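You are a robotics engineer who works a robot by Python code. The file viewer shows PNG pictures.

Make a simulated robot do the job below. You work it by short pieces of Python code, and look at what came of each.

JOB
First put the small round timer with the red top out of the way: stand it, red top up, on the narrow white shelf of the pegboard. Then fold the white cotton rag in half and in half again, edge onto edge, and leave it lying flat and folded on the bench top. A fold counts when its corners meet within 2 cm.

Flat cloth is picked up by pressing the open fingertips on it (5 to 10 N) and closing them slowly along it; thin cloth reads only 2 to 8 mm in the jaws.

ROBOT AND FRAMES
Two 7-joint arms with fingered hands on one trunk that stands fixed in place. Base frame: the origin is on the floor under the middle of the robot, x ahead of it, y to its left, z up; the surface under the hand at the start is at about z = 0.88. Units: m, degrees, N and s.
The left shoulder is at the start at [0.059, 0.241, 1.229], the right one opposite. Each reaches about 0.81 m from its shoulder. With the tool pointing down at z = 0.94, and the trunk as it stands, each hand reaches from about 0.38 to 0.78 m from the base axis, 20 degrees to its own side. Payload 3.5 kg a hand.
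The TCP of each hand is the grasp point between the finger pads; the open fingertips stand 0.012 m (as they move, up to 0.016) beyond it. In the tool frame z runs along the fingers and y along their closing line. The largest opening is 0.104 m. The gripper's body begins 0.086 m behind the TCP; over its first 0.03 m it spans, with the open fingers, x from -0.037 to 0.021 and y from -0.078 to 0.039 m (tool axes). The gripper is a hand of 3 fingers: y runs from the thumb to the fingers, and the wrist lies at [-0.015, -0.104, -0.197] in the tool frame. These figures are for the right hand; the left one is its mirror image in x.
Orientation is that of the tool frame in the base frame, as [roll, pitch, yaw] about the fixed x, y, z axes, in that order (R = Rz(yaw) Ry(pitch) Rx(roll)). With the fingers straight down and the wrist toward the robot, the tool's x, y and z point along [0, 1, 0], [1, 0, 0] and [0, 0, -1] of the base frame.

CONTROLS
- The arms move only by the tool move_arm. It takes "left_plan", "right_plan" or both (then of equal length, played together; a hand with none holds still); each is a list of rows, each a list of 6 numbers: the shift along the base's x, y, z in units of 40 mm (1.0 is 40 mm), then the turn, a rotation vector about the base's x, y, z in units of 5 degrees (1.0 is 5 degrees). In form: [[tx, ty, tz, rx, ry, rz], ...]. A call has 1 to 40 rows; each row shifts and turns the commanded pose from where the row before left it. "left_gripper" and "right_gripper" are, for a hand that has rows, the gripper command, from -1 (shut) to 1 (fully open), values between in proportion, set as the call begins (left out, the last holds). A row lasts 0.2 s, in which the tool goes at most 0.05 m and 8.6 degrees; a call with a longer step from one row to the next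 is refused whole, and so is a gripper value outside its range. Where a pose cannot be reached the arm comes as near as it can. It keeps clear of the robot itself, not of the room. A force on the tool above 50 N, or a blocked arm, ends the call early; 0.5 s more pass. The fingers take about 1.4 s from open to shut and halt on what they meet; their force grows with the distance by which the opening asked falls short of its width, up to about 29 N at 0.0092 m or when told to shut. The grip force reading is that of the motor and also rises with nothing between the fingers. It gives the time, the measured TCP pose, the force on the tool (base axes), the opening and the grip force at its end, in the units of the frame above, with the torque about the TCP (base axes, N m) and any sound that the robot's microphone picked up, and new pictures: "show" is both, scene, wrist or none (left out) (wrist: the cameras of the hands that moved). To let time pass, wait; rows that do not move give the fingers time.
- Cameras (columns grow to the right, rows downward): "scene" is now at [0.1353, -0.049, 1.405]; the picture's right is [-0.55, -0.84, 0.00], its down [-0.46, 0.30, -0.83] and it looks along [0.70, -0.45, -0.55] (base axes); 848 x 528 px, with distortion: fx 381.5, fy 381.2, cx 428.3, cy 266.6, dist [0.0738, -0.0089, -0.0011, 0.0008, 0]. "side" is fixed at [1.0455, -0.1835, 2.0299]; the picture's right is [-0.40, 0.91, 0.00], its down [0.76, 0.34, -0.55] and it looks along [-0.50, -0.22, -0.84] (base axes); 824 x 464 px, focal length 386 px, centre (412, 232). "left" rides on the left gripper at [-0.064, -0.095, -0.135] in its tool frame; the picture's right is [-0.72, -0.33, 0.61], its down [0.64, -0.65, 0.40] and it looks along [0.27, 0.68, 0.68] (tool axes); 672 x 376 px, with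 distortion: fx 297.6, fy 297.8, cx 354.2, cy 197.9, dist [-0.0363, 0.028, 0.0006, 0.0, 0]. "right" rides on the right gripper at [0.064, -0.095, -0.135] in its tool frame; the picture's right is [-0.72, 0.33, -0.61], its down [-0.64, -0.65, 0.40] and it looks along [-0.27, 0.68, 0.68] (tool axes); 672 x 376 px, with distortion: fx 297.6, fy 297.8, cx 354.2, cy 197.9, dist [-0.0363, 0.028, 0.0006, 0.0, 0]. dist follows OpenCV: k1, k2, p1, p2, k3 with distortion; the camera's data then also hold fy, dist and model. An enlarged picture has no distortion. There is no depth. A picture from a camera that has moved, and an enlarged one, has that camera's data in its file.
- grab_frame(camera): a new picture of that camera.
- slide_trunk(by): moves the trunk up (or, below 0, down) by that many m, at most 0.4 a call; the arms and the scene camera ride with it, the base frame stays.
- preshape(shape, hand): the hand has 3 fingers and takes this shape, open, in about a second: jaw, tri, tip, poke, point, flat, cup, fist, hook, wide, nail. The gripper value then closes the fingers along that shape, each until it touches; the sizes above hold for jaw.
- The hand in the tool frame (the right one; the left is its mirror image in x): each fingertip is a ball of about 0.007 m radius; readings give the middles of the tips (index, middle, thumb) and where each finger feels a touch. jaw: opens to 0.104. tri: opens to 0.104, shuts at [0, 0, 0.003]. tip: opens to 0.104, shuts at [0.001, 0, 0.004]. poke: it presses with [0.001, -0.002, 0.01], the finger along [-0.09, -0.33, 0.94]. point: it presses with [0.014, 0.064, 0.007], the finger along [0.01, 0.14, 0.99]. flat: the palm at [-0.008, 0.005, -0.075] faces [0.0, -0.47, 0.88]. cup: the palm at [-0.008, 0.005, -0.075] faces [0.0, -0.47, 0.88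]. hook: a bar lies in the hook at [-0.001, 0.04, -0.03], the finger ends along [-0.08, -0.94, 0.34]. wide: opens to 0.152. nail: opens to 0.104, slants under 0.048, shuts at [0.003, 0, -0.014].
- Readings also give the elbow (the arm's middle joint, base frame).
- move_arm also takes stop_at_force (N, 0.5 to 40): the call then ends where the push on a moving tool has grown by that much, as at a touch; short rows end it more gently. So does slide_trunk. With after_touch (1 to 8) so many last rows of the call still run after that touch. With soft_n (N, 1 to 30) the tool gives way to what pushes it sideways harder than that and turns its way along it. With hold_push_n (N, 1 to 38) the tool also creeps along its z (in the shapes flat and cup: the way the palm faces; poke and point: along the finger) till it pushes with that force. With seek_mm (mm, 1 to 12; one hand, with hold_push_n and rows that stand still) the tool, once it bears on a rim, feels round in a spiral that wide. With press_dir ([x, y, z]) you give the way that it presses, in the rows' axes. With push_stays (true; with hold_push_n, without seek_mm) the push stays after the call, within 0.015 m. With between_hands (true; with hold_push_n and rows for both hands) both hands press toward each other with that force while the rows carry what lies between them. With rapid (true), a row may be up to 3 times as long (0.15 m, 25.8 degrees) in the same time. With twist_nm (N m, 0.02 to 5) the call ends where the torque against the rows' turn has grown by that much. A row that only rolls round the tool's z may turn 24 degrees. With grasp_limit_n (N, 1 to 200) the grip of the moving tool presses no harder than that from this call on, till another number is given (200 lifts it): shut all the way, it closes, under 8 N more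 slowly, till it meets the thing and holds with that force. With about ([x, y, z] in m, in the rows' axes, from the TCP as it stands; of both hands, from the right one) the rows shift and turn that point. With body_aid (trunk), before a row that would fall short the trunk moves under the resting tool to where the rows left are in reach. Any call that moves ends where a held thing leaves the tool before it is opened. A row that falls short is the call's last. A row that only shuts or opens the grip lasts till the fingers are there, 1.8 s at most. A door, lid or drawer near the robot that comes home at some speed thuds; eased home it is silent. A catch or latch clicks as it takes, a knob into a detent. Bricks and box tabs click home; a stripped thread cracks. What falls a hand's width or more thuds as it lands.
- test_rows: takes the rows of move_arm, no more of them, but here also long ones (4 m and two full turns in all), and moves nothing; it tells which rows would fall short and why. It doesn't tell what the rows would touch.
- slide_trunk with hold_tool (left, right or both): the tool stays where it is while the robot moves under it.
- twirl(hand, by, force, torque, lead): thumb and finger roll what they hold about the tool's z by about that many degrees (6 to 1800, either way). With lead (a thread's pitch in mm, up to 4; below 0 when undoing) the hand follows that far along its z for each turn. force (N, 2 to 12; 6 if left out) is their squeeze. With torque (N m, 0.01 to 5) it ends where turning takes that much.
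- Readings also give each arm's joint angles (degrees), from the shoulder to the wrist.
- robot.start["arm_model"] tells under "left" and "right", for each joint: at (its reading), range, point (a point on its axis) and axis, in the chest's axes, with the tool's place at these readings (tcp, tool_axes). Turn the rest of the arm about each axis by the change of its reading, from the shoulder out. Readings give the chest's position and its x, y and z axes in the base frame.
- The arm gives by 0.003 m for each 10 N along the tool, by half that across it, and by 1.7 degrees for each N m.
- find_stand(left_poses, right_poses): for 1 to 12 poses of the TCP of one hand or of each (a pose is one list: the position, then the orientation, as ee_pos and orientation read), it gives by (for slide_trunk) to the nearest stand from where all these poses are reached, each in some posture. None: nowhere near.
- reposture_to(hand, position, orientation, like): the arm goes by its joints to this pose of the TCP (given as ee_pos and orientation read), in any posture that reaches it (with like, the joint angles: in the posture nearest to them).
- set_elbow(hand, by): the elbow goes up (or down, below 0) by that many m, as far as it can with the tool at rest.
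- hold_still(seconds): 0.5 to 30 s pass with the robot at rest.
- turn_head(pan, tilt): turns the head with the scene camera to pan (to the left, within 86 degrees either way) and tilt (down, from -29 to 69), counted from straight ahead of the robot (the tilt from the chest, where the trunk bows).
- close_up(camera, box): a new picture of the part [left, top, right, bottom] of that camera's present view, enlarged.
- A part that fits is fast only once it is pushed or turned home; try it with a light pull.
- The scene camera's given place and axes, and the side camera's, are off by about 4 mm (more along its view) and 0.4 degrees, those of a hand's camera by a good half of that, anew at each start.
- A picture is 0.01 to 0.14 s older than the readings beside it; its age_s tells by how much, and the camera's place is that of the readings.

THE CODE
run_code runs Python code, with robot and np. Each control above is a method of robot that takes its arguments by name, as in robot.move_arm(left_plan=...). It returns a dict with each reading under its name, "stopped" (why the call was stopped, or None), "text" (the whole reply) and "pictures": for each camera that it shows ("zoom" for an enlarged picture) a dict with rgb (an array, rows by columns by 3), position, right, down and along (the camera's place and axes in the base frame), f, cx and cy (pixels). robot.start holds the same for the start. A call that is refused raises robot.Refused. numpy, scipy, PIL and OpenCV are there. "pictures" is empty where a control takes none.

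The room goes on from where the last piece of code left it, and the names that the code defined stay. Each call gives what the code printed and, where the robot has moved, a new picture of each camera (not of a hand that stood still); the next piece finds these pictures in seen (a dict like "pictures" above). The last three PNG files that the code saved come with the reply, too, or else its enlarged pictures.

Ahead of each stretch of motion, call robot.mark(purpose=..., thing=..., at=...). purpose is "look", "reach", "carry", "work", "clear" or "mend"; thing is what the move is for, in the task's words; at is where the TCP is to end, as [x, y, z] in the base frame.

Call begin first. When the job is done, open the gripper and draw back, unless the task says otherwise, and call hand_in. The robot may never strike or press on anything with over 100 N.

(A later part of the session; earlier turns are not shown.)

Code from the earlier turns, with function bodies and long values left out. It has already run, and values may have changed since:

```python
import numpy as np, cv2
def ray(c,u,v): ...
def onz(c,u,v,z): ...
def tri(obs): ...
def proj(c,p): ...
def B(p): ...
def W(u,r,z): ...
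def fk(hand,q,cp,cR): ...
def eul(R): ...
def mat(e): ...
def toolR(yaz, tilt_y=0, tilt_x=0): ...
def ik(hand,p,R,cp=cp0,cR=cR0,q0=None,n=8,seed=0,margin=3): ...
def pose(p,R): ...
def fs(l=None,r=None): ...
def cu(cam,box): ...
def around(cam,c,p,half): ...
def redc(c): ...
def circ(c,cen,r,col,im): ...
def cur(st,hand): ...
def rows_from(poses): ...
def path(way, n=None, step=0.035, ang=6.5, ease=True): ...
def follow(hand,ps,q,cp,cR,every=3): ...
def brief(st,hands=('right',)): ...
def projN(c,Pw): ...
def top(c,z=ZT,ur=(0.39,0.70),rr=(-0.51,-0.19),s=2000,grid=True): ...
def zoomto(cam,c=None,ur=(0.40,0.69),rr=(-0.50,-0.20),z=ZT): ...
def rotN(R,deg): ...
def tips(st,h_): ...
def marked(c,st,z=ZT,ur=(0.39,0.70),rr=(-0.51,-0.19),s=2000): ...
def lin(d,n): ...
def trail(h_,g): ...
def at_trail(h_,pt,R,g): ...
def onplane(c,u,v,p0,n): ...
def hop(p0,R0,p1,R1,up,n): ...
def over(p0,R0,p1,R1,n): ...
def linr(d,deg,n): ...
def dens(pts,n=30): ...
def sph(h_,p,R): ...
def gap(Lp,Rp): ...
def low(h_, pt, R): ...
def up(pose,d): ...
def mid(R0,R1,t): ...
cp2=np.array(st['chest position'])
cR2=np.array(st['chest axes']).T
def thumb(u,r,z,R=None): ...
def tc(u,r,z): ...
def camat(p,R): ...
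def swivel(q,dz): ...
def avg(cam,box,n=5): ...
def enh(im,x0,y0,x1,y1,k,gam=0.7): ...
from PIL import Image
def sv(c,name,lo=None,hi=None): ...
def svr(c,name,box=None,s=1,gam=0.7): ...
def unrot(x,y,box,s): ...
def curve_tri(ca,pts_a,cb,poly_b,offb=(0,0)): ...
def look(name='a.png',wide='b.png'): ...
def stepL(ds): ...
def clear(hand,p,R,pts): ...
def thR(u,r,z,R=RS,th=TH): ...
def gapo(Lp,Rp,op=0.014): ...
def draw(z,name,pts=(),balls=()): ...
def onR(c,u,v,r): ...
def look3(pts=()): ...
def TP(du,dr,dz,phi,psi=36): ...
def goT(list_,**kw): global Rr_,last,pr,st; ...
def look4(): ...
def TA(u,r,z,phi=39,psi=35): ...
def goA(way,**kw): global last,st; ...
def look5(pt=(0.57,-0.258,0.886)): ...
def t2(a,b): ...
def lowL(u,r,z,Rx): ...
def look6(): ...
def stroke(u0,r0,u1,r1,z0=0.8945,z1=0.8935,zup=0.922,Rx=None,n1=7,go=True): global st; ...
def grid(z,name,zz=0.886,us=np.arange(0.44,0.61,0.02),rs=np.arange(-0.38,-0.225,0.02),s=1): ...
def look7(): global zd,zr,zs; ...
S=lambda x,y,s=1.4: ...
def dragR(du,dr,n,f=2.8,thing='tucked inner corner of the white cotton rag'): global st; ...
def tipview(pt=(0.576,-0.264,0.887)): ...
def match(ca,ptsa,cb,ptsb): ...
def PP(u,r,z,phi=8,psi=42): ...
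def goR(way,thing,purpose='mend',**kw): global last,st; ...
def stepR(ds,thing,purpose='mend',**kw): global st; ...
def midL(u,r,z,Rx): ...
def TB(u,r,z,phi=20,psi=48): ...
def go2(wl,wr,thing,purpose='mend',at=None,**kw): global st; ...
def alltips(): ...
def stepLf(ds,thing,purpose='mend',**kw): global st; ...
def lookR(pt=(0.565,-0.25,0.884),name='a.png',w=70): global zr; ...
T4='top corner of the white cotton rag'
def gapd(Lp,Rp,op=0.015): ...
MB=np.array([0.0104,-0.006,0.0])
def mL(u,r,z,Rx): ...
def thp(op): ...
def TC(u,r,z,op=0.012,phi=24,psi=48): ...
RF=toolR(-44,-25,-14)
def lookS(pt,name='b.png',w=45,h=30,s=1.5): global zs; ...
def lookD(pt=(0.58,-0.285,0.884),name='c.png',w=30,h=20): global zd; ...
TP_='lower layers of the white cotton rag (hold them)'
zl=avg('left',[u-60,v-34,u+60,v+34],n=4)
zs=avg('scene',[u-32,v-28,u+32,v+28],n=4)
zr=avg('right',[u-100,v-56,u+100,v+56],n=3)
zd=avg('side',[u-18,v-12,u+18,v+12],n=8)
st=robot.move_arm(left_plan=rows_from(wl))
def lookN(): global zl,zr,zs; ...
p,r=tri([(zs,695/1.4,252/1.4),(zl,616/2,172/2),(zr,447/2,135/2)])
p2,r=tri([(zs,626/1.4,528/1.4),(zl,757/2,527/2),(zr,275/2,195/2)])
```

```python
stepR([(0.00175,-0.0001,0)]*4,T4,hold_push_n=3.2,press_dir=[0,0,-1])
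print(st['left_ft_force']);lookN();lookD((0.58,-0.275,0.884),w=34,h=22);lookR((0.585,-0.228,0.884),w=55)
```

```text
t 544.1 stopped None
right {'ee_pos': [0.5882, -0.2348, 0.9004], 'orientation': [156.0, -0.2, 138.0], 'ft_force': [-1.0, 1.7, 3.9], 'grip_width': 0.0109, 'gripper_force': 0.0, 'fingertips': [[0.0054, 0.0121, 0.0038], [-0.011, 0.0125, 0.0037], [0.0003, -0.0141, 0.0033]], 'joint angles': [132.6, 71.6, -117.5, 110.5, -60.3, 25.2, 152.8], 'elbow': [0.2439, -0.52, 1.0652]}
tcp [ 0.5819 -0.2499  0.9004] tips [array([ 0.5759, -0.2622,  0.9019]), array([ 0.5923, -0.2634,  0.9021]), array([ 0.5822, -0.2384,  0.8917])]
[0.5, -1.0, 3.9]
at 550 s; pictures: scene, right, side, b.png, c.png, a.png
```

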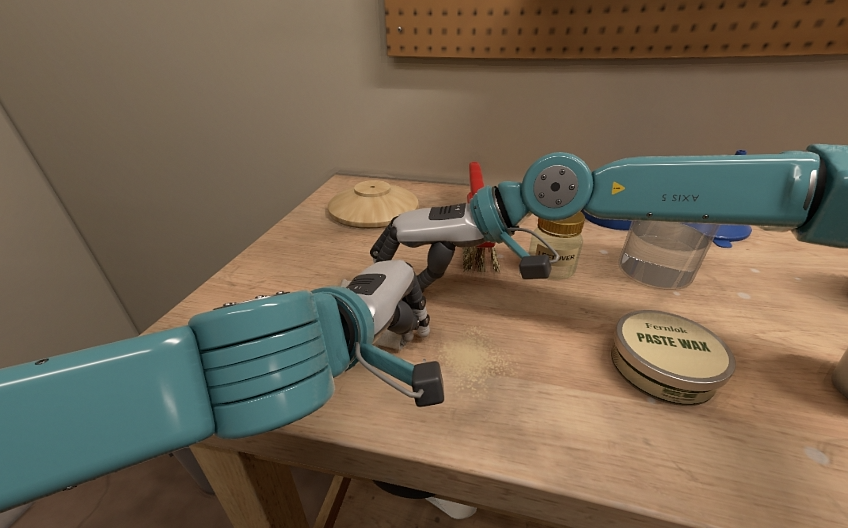

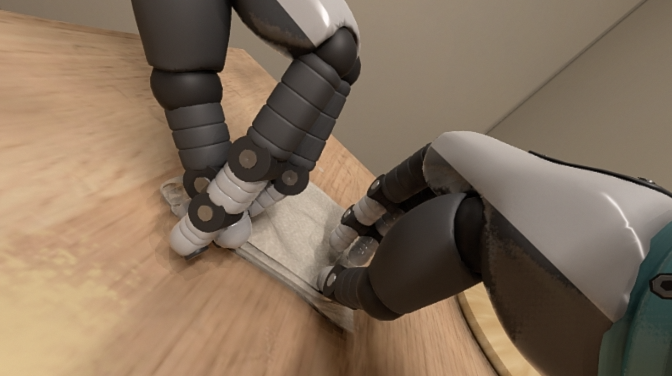

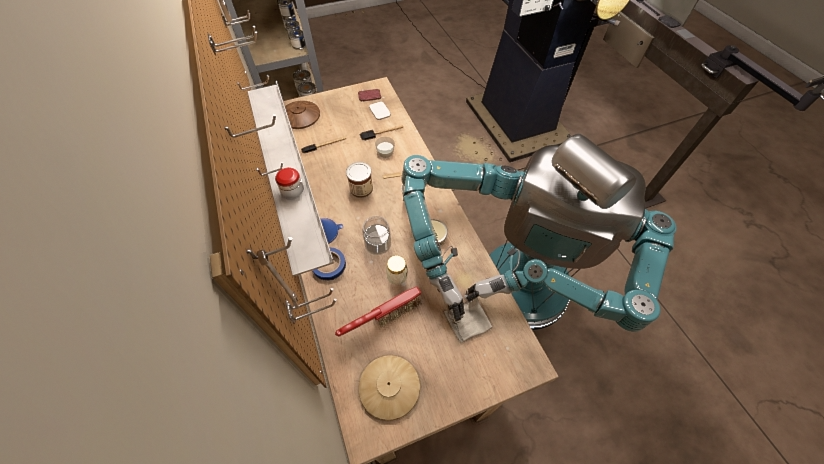

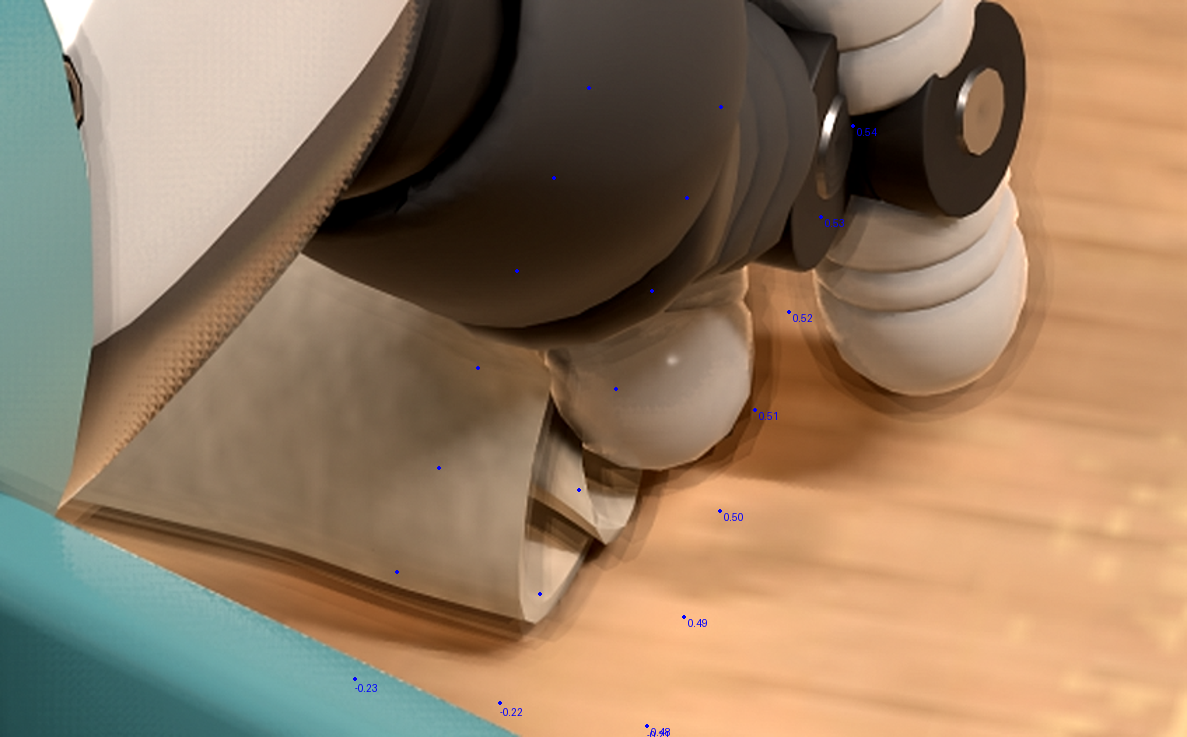

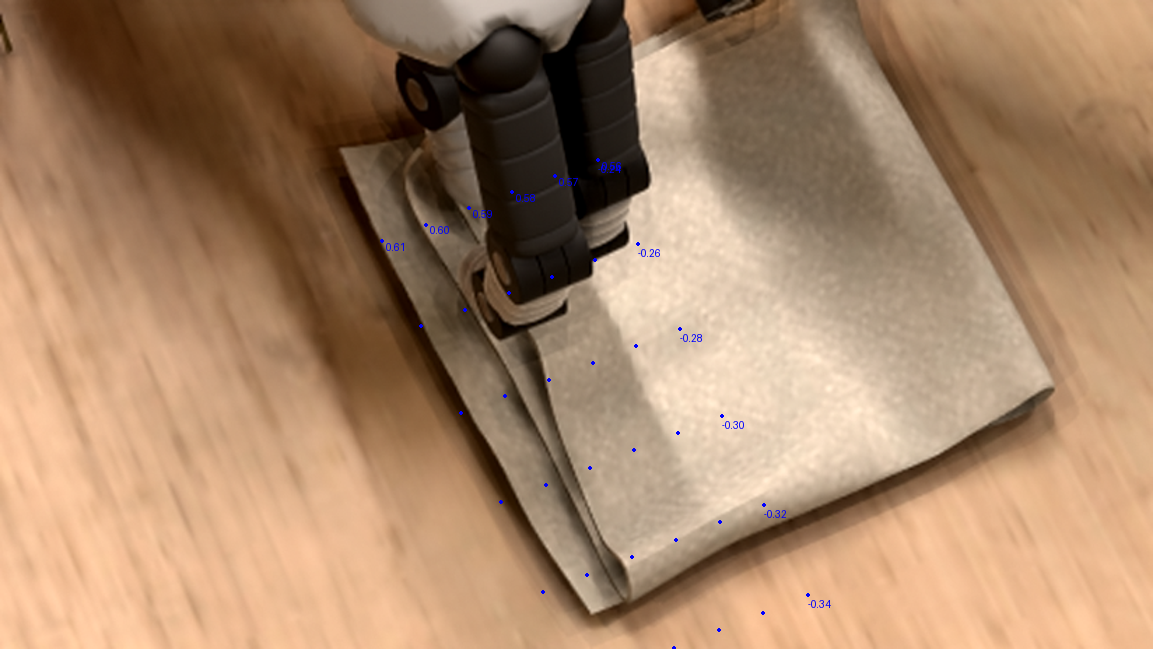

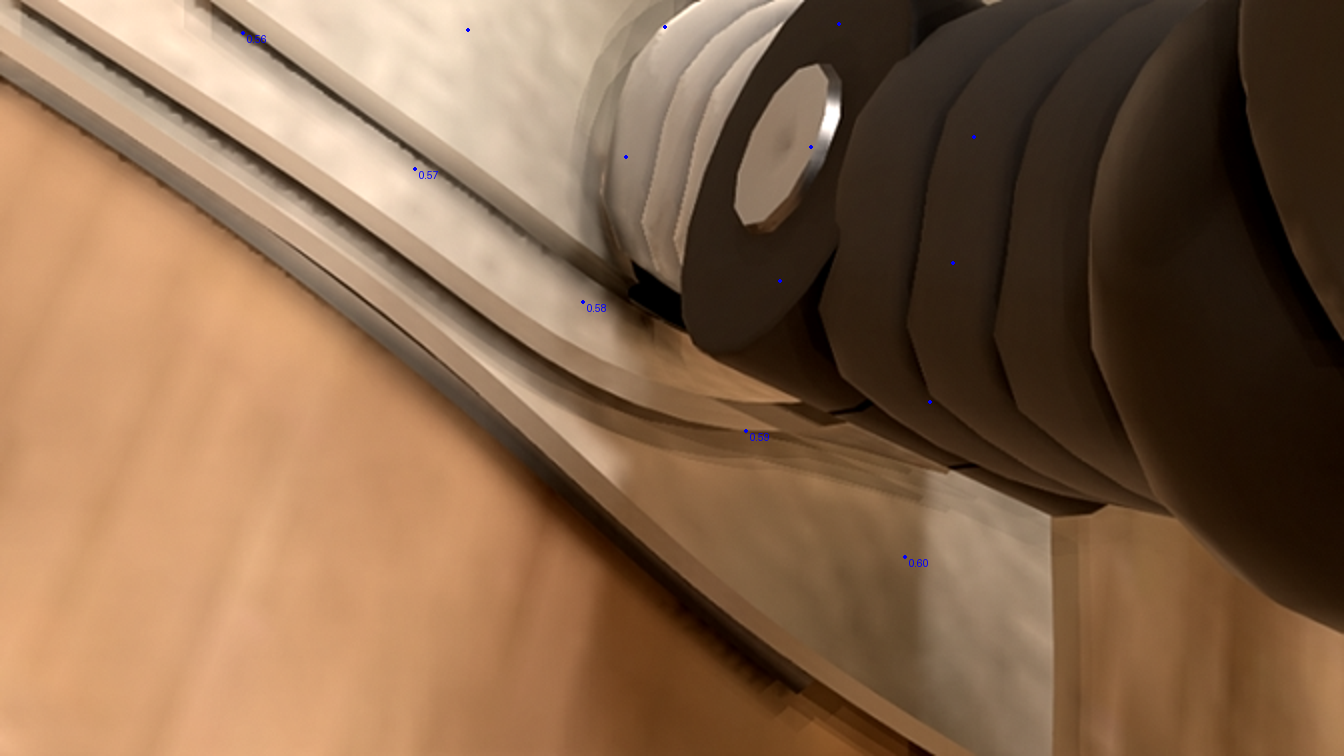

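```python
stepR([(0.0018,0,0)]*5,T4,hold_push_n=3.2,press_dir=[0,0,-1])
print(st['left_ft_force']);lookN();lookD((0.58,-0.275,0.884),w=34,h=22);lookR((0.592,-0.228,0.884),w=55)
```

```text
t 551.6 stopped None
right {'ee_pos': [0.5936, -0.242, 0.9006], 'orientation': [156.0, -0.1, 138.0], 'ft_force': [-1.6, 0.3, 3.9], 'grip_width': 0.0133, 'gripper_force': 0.1, 'fingertips': [[0.0054, 0.0121, 0.0038], [-0.011, 0.0125, 0.0037], [0.0, -0.0139, 0.0031]], 'joint angles': [131.2, 71.4, -116.1, 108.3, -57.7, 26.2, 149.6], 'elbow': [0.2447, -0.5173, 1.0654]}
tcp [ 0.5909 -0.2486  0.9006] tips [array([ 0.5848, -0.2609,  0.9021]), array([ 0.6012, -0.2621,  0.9023]), array([ 0.5914, -0.2372,  0.8921])]
[0.7, -1.0, 4.5]
at 558 s; pictures: scene, right, side, b.png, c.png, a.png
```

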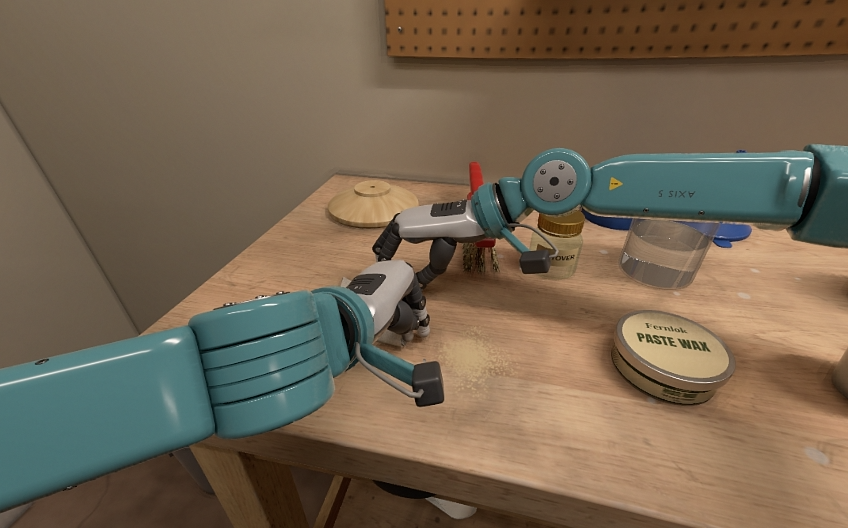

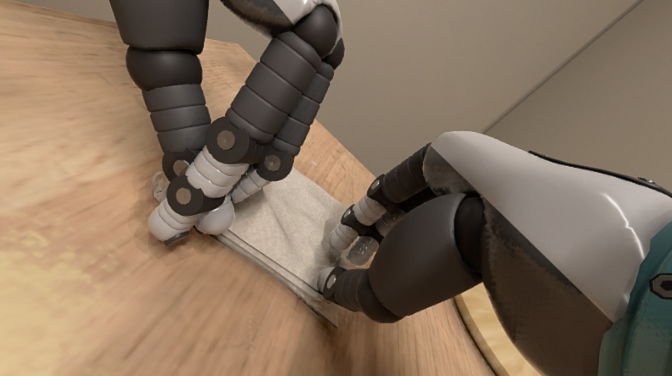

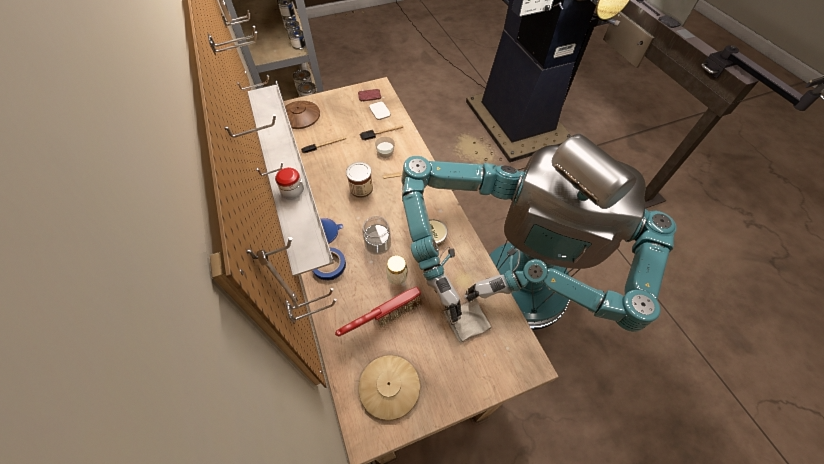

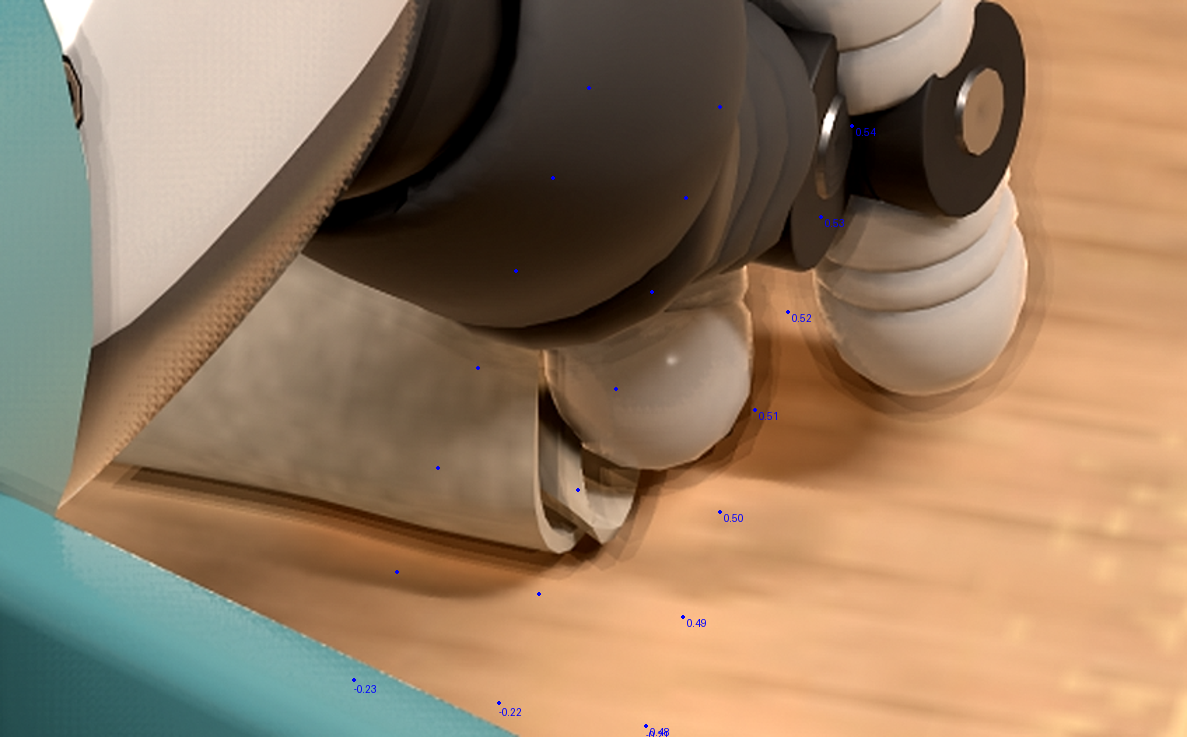

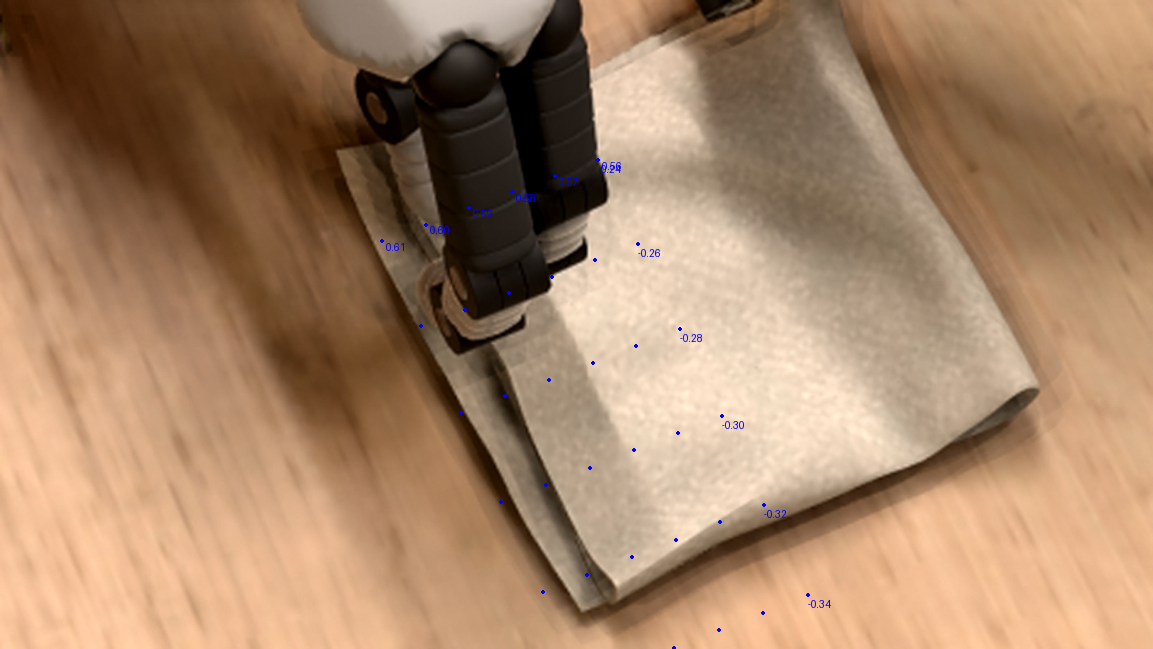

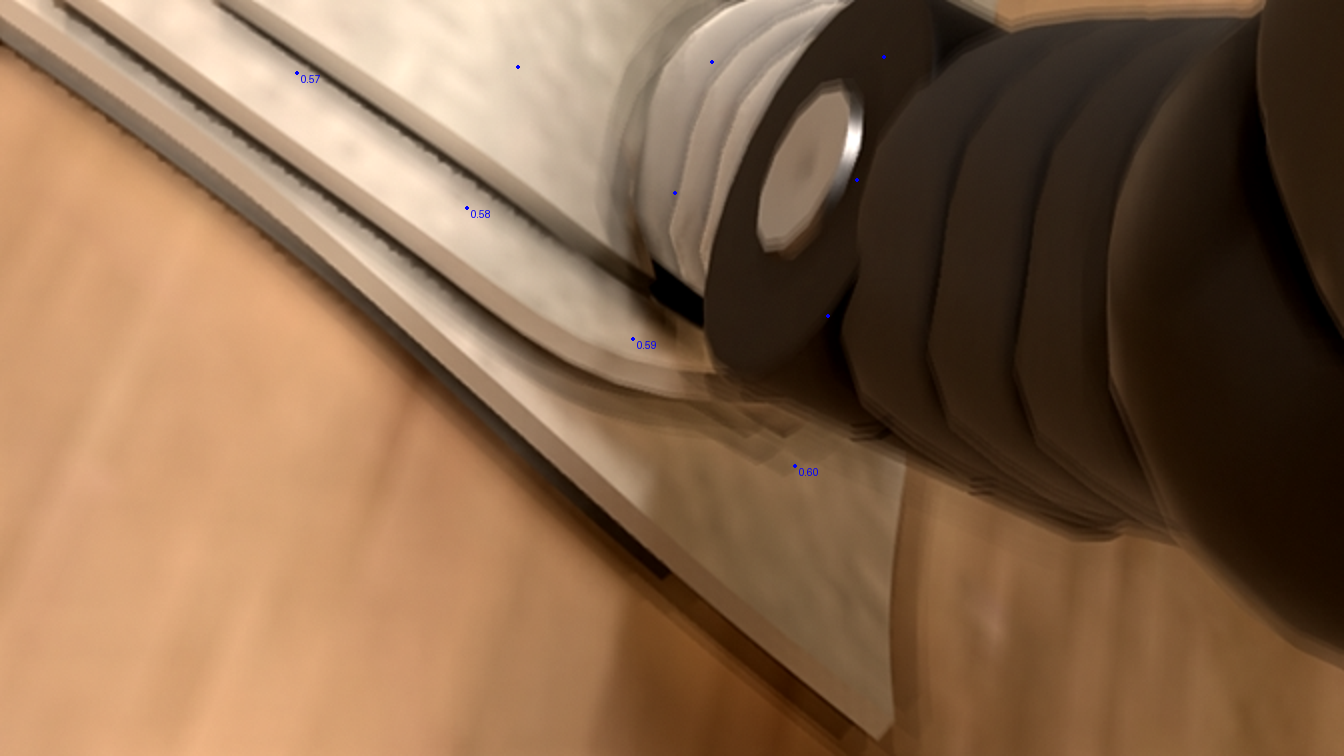

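```python
pl,Rl=cur(st,'left');pr,Rr_=cur(st,'right');bl=B(pl+Rl@MB)
wl=path([(pl,Rl),(pl+W(0,0.002,0.012),Rl),mL(0.49,-0.25,0.945,Rl),mL(0.49,-0.32,0.96,toolR(-44,-12,-12))],n=10)
wr=path([(pr,Rr_),(pr+W(0,0,0.012),Rr_),TC(0.603,-0.215,0.912,0.012,28,46),TC(0.606,-0.200,0.905,0.012,30,46)],n=10)
print([gapd(a,b,0.009)[0] for a,b in zip(wl,wr)]);o=follow('right',wr,st['right_joint angles'],cp2,cR2,every=5);print(clear('right',*wr[-1],o[-1][1]))
o=follow('left',wl,st['left_joint angles'],cp2,cR2,every=5)
```

```text
[0.0358, 0.0351, 0.0344, 0.0364, 0.0444, 0.0526, 0.0608, 0.0701, 0.08, 0.0905, 0.0968]
0 0.0 [ 132.   72. -116.  109.  -58.   27.  150.] elb [ 0.244 -0.519  1.061] wr [ 0.487 -0.383  1.038]
5 0.0 [ 133.   75. -115.  110.  -57.   28.  149.] elb [ 0.228 -0.525  1.057] wr [ 0.477 -0.397  1.05 ]
10 0.0 [ 131.   82. -113.  111.  -50.   27.  139.] elb [ 0.198 -0.535  1.04 ] wr [ 0.456 -0.427  1.033]
{'brush': np.float64(0.01), 'brush2': np.float64(0.056), 'jar': np.float64(0.018), 'wax': np.float64(0.071), 'cup': np.float64(0.038), 'glass': np.float64(0.044), 'bench': np.float64(0.025)}
0 0.0 [109.   1. -90. 100.  36. -53.  83.] elb [0.432 0.218 1.027] wr [ 0.417 -0.062  1.025]
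5 0.0 [115.   8. -86. 104.  47. -53.  77.] elb [0.43  0.255 1.063] wr [ 0.427 -0.025  1.08 ]
10 0.0 [119.  11. -84.  89.  76. -54.  48.] elb [0.426 0.27  1.083] wr [0.502 0.004 1.128]
at 558 s; pictures: none, as the robot has not moved
```

```python
wr=path([(pr,Rr_),(pr+W(0,0,0.012),Rr_),TC(0.600,-0.238,0.922,0.012,22,46)],n=10)
o=follow('right',wr,st['right_joint angles'],cp2,cR2,every=5);print(clear('right',*wr[-1],o[-1][1]));print(clear('right',*wr[0],o[0][1]))
robot.mark(purpose='clear',thing='white cotton rag',at=[float(x) for x in wr[-1][0]])
st=robot.move_arm(left_plan=rows_from(wl),right_plan=rows_from(wr));brief(st,('left','right'));alltips()
z1,z2,z3=look5((0.598,-0.228,0.886))
```

```text
0 0.0 [ 132.   72. -116.  109.  -58.   27.  150.] elb [ 0.244 -0.519  1.061] wr [ 0.487 -0.383  1.038]
5 0.0 [ 135.   71. -116.  109.  -59.   29.  153.] elb [ 0.243 -0.518  1.067] wr [ 0.487 -0.382  1.055]
10 0.0 [ 137.   70. -116.  107.  -61.   32.  157.] elb [ 0.247 -0.515  1.075] wr [ 0.492 -0.381  1.074]
{'brush': np.float64(0.041), 'brush2': np.float64(0.068), 'jar': np.float64(0.064), 'wax': np.float64(0.107), 'cup': np.float64(0.074), 'glass': np.float64(0.077), 'bench': np.float64(0.044)}
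{'brush': np.float64(0.033), 'brush2': np.float64(0.059), 'jar': np.float64(0.034), 'wax': np.float64(0.083), 'cup': np.float64(0.059), 'glass': np.float64(0.061), 'bench': np.float64(0.014)}
t 560.8 stopped None
left {'ee_pos': [0.57, -0.1323, 0.9634], 'orientation': [168.0, 12.3, 45.7], 'ft_force': [-0.6, -0.2, 0.2], 'grip_width': 0.0, 'gripper_force': 7.7, 'fingertips': [[-0.0053, -0.0002, 0.0032], [0.0102, -0.0065, -0.0012], [0.0021, 0.0116, -0.0023]], 'joint angles': [120.4, 11.1, -86.4, 89.4, 78.1, -51.1, 48.1], 'elbow': [0.4253, 0.2709, 1.0921]}
right {'ee_pos': [0.6018, -0.2479, 0.928], 'orientation': [157.7, 0.1, 136.2], 'ft_force': [1.1, 0.0, 0.3], 'grip_width': 0.0108, 'gripper_force': 0.1, 'fingertips': [[0.0054, 0.0121, 0.0038], [-0.011, 0.0125, 0.0037], [0.0, -0.0139, 0.0031]], 'joint angles': [136.5, 69.9, -116.1, 106.5, -60.8, 31.1, 156.5], 'elbow': [0.2476, -0.5121, 1.0736]}
left [array([ 0.4971, -0.3037,  0.9614]), array([ 0.4899, -0.3193,  0.9611]), array([ 0.5074, -0.3127,  0.9675])]
right [array([ 0.5952, -0.2628,  0.9291]), array([ 0.6116, -0.2634,  0.9293]), array([ 0.6011, -0.2386,  0.9199])]
at 564 s; pictures: scene, right, left, side, a.png, b.png, c.png
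```

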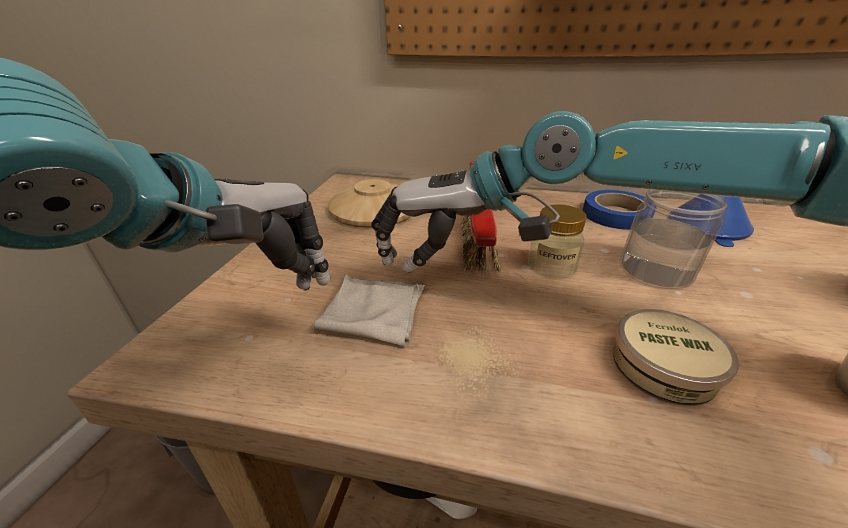

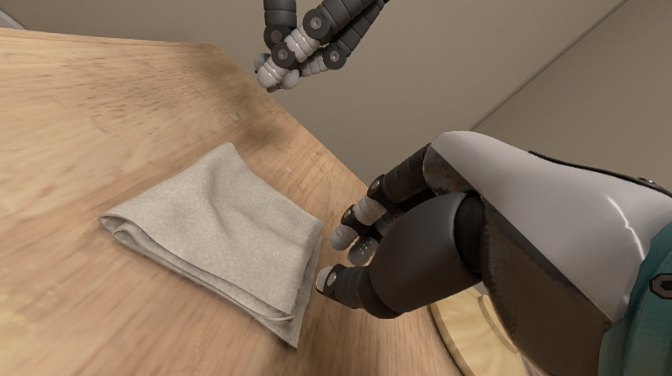

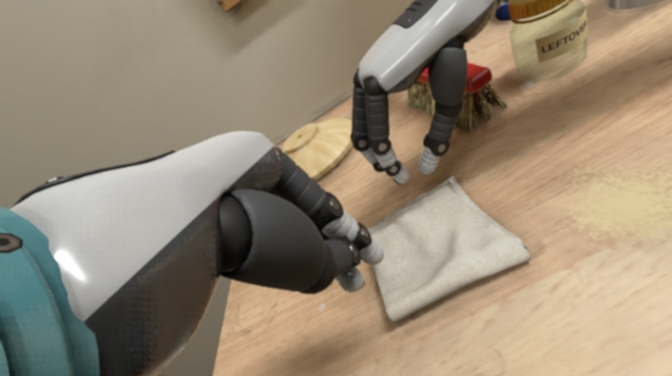

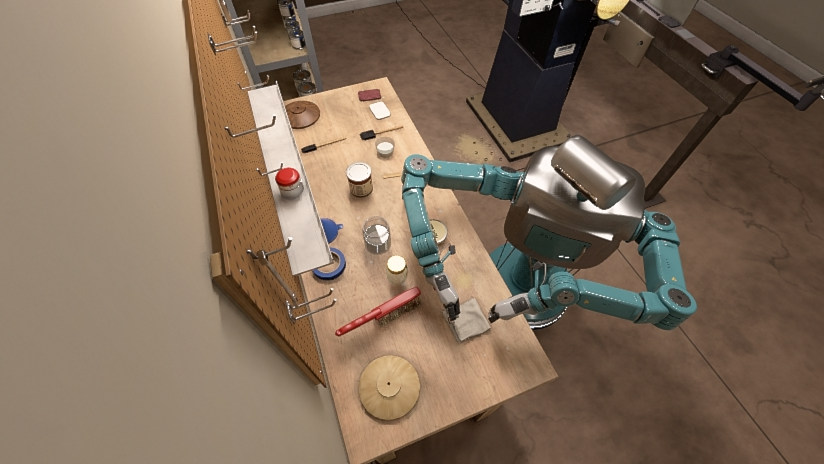

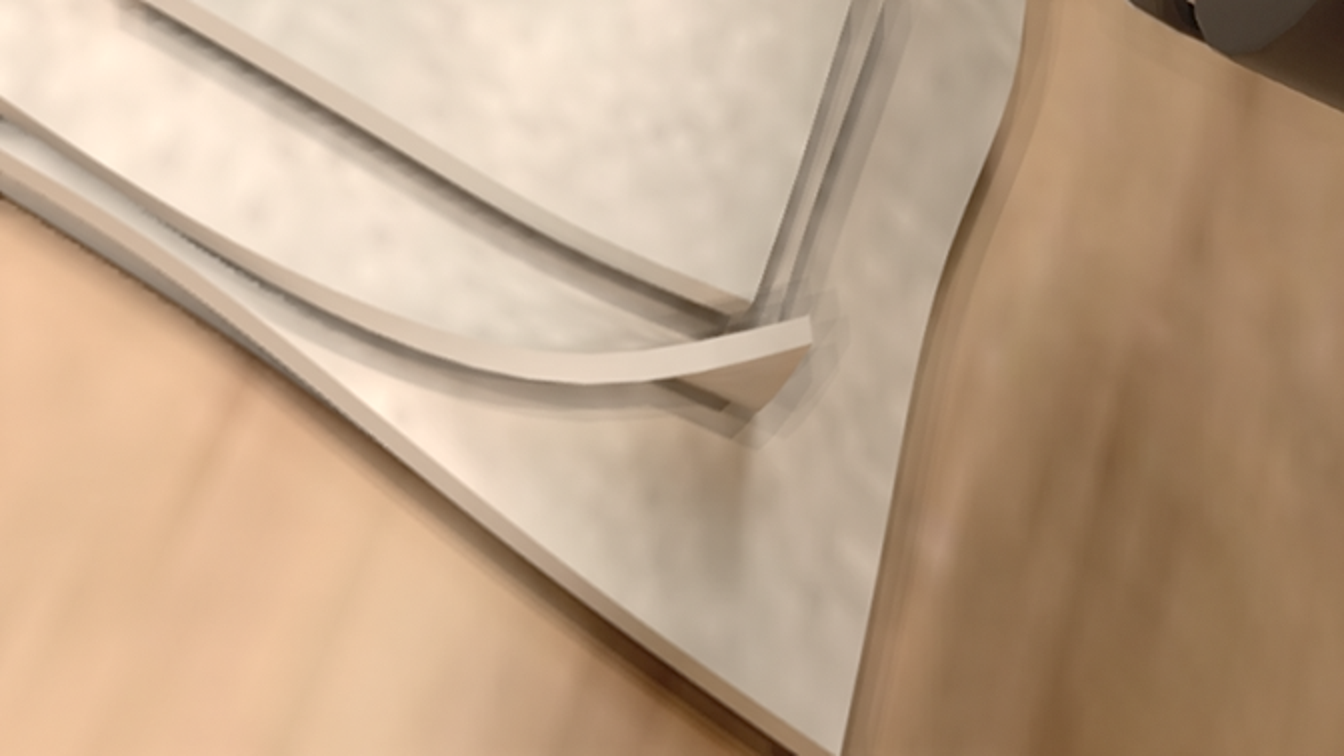

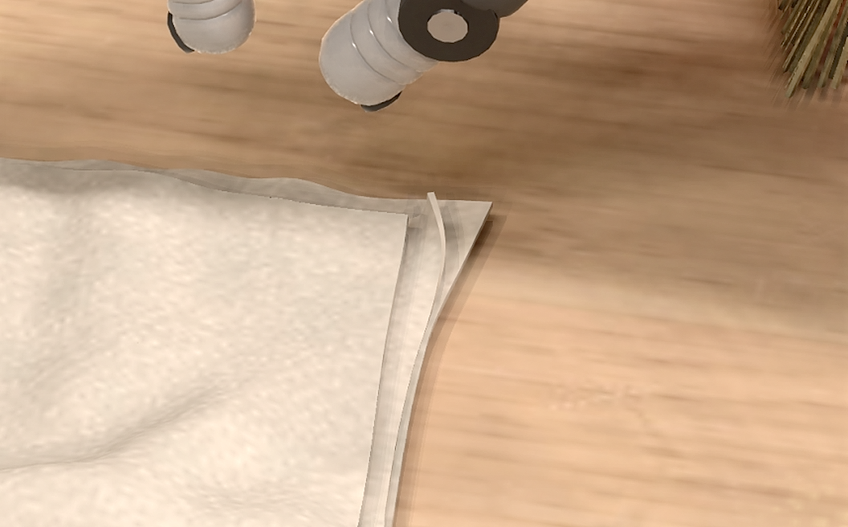

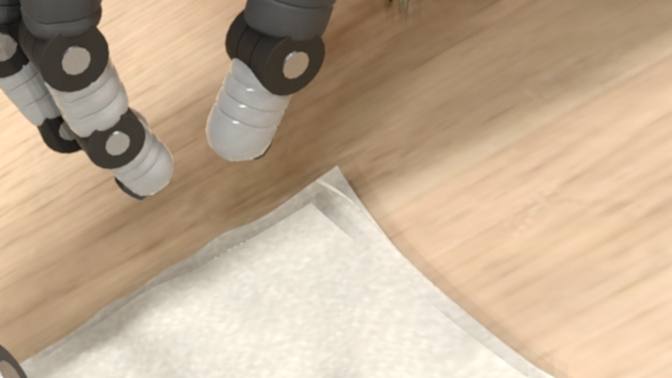

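```python
C={}
C[2]=tri([(z2,492,202),(z3,337,166)])
C[3]=tri([(z1,810/2,330/2),(z2,431,193),(z3,317,181)])
C[4]=tri([(z1,750/2,310/2),(z2,408,215),(z3,312,203)])
for k in C: print(k,B(C[k][0]),C[k][1])
c=robot.grab_frame(camera='right')['pictures']['right'];u,v=proj(c,W(0.598,-0.222,0.882));zr=avg('right',[u-50,v-28,u+50,v+28],n=6)
a=zr['rgb'].astype(float);Image.fromarray((np.clip(a/np.percentile(a,99.7),0,1)**0.6*255).astype(np.uint8)).resize((1344,756),Image.BICUBIC).save('a.png')
lookS((0.55,-0.275,0.884),w=75,h=47,s=1.6);lookD((0.555,-0.275,0.884),w=38,h=28)
```

```text
2 [ 0.6181 -0.2211  0.8779] [0.0012, 0.0012]
3 [ 0.6013 -0.2297  0.8909] [0.0006, 0.0017, 0.0014]
4 [ 0.6006 -0.2335  0.8858] [0.0005, 0.0015, 0.0012]
at 569 s; pictures: a.png, b.png, c.png
```

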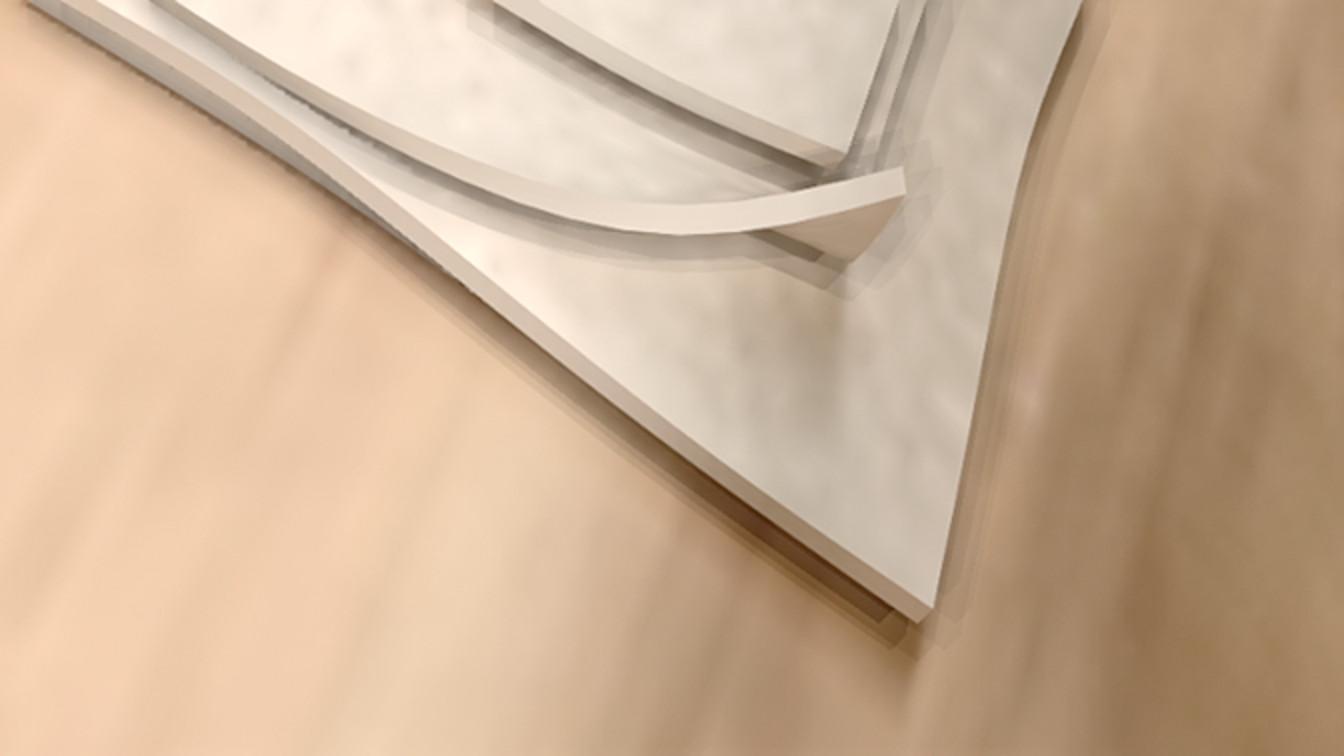

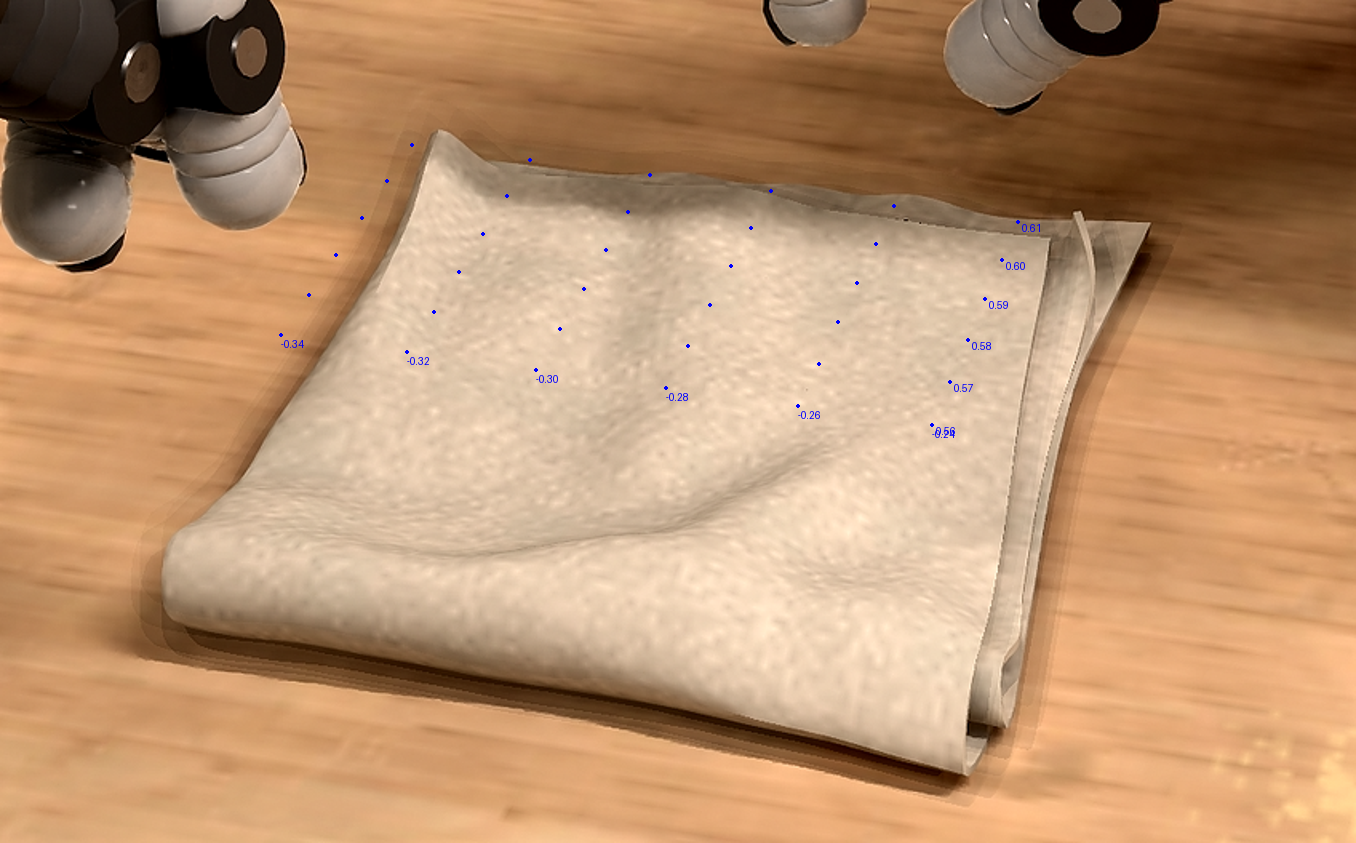

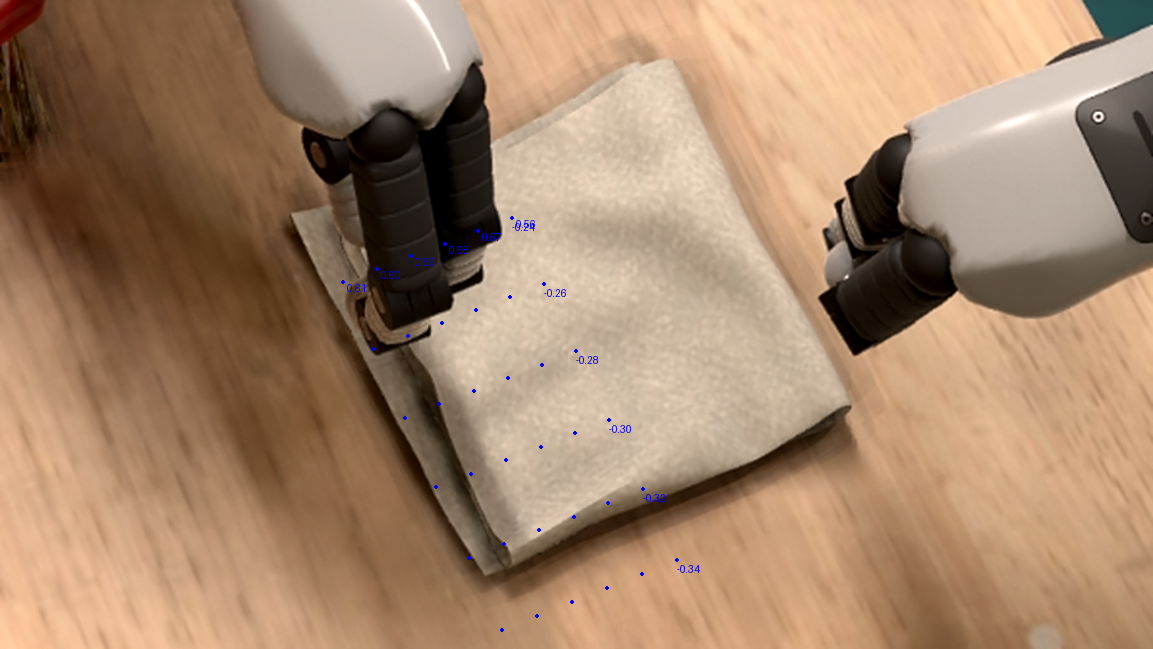

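```python
P={}
P[2]=tri([(zr,926/2,614/2),(z2,492,203),(z3,337,166)])
P[3]=tri([(zr,905/2,181/2),(z2,431,193),(z3,317,181)])
P[4]=tri([(zr,846/2,160/2),(z2,408,217),(z3,312,204)])
for k in P: print(k,B(P[k][0]),P[k][1])
for a,b in [(2,3),(2,4),(3,4)]: print(a,b,round(np.linalg.norm(P[a][0]-P[b][0])*1000,1))
P2={2:tri([(zr,926/2,614/2),(z2,492,203)]),3:tri([(zr,905/2,181/2),(z2,431,193)]),4:tri([(zr,846/2,160/2),(z2,408,217)])}
for k in P2: print(k,B(P2[k][0]),P2[k][1])
for a,b in [(2,3),(2,4),(3,4)]: print(a,b,round(np.linalg.norm(P2[a][0]-P2[b][0])*1000,1))
print('l1 edge',[B(onz(zr,a/2,b/2,0.8803)) for a,b in [(100,52),(250,138),(370,215)]])
print('left pair',B(onz(zd,487/1.4,574/1.4,0.883)),B(onz(zd,507/1.4,565/1.4,0.889)),B(onz(zs,440/1.6,131/1.6,0.891)))
```

```text
2 [ 0.6139 -0.2211  0.8808] [0.0007, 0.0017, 0.0012]
3 [ 0.6014 -0.2297  0.8908] [0.0005, 0.0017, 0.0014]
4 [ 0.6007 -0.2336  0.8854] [0.0004, 0.0015, 0.0012]
2 3 18.2
2 4 18.8
3 4 6.7
2 [ 0.612  -0.2191  0.8835] [0.0003, 0.0003]
3 [ 0.5998 -0.2277  0.8933] [0.0002, 0.0002]
4 [ 0.5995 -0.232   0.8875] [0.0002, 0.0002]
2 3 17.8
2 4 18.3
3 4 7.2
l1 edge [array([ 0.5702, -0.2212,  0.8803]), array([ 0.5773, -0.2218,  0.8803]), array([ 0.5833, -0.222 ,  0.8803])]
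left pair [ 0.6075 -0.3256  0.883 ] [ 0.603  -0.3268  0.889 ] [ 0.6034 -0.3315  0.891 ]
at 569 s; pictures: none, as the robot has not moved
```

```python
c=robot.grab_frame(camera='right')['pictures']['right'];zr=avg('right',[85,125,345,355],n=3);a=zr['rgb'].astype(float);Image.fromarray((np.clip(a/np.percentile(a,99.7),0,1)*255).astype(np.uint8)).resize((int(a.shape[1]*2.2),int(a.shape[0]*2.2)),Image.BICUBIC).save('a.png');print(a.shape)
c=robot.grab_frame(camera='left')['pictures']['left'];zl=avg('left',[360,165,550,335],n=3);a=zl['rgb'].astype(float);Image.fromarray((np.clip(a/np.percentile(a,99.7),0,1)**1.6*255).astype(np.uint8)).resize((int(a.shape[1]*2.2),int(a.shape[0]*2.2)),Image.BICUBIC).save('b.png');print(a.shape)
lookD((0.60,-0.30,0.884),w=16,h=13)
pl,Rl=cur(st,'left')
for Rx in (RF,toolR(-44,-25,-20)):
    Lp=mL(0.607,-0.305,0.889,Rx);print(gapd(Lp,TC(0.593,-0.239,0.8925,0.012,22,47),0.009));o=follow('left',path([(pl,Rl),Lp],n=6),st['left_joint angles'],cp2,cR2,every=10)
```

```text
(378, 672, 3)
(378, 672, 3)
(0.0152, (13, 1))
0 0.0 [121.  11. -86.  89.  78. -51.  48.] elb [0.424 0.27  1.091] wr [0.503 0.004 1.127]
6 0.0 [106. -10. -81.  48.  89. -40.  23.] elb [0.422 0.159 1.017] wr [ 0.594 -0.06   1.039]
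(0.0155, (13, 1))
0 0.0 [121.  11. -86.  89.  78. -51.  48.] elb [0.424 0.27  1.091] wr [0.503 0.004 1.127]
6 0.0 [106.  -6. -86.  58.  79. -32.  37.] elb [0.427 0.183 1.014] wr [ 0.577 -0.053  1.025]
at 575 s; pictures: a.png, b.png, c.png
```

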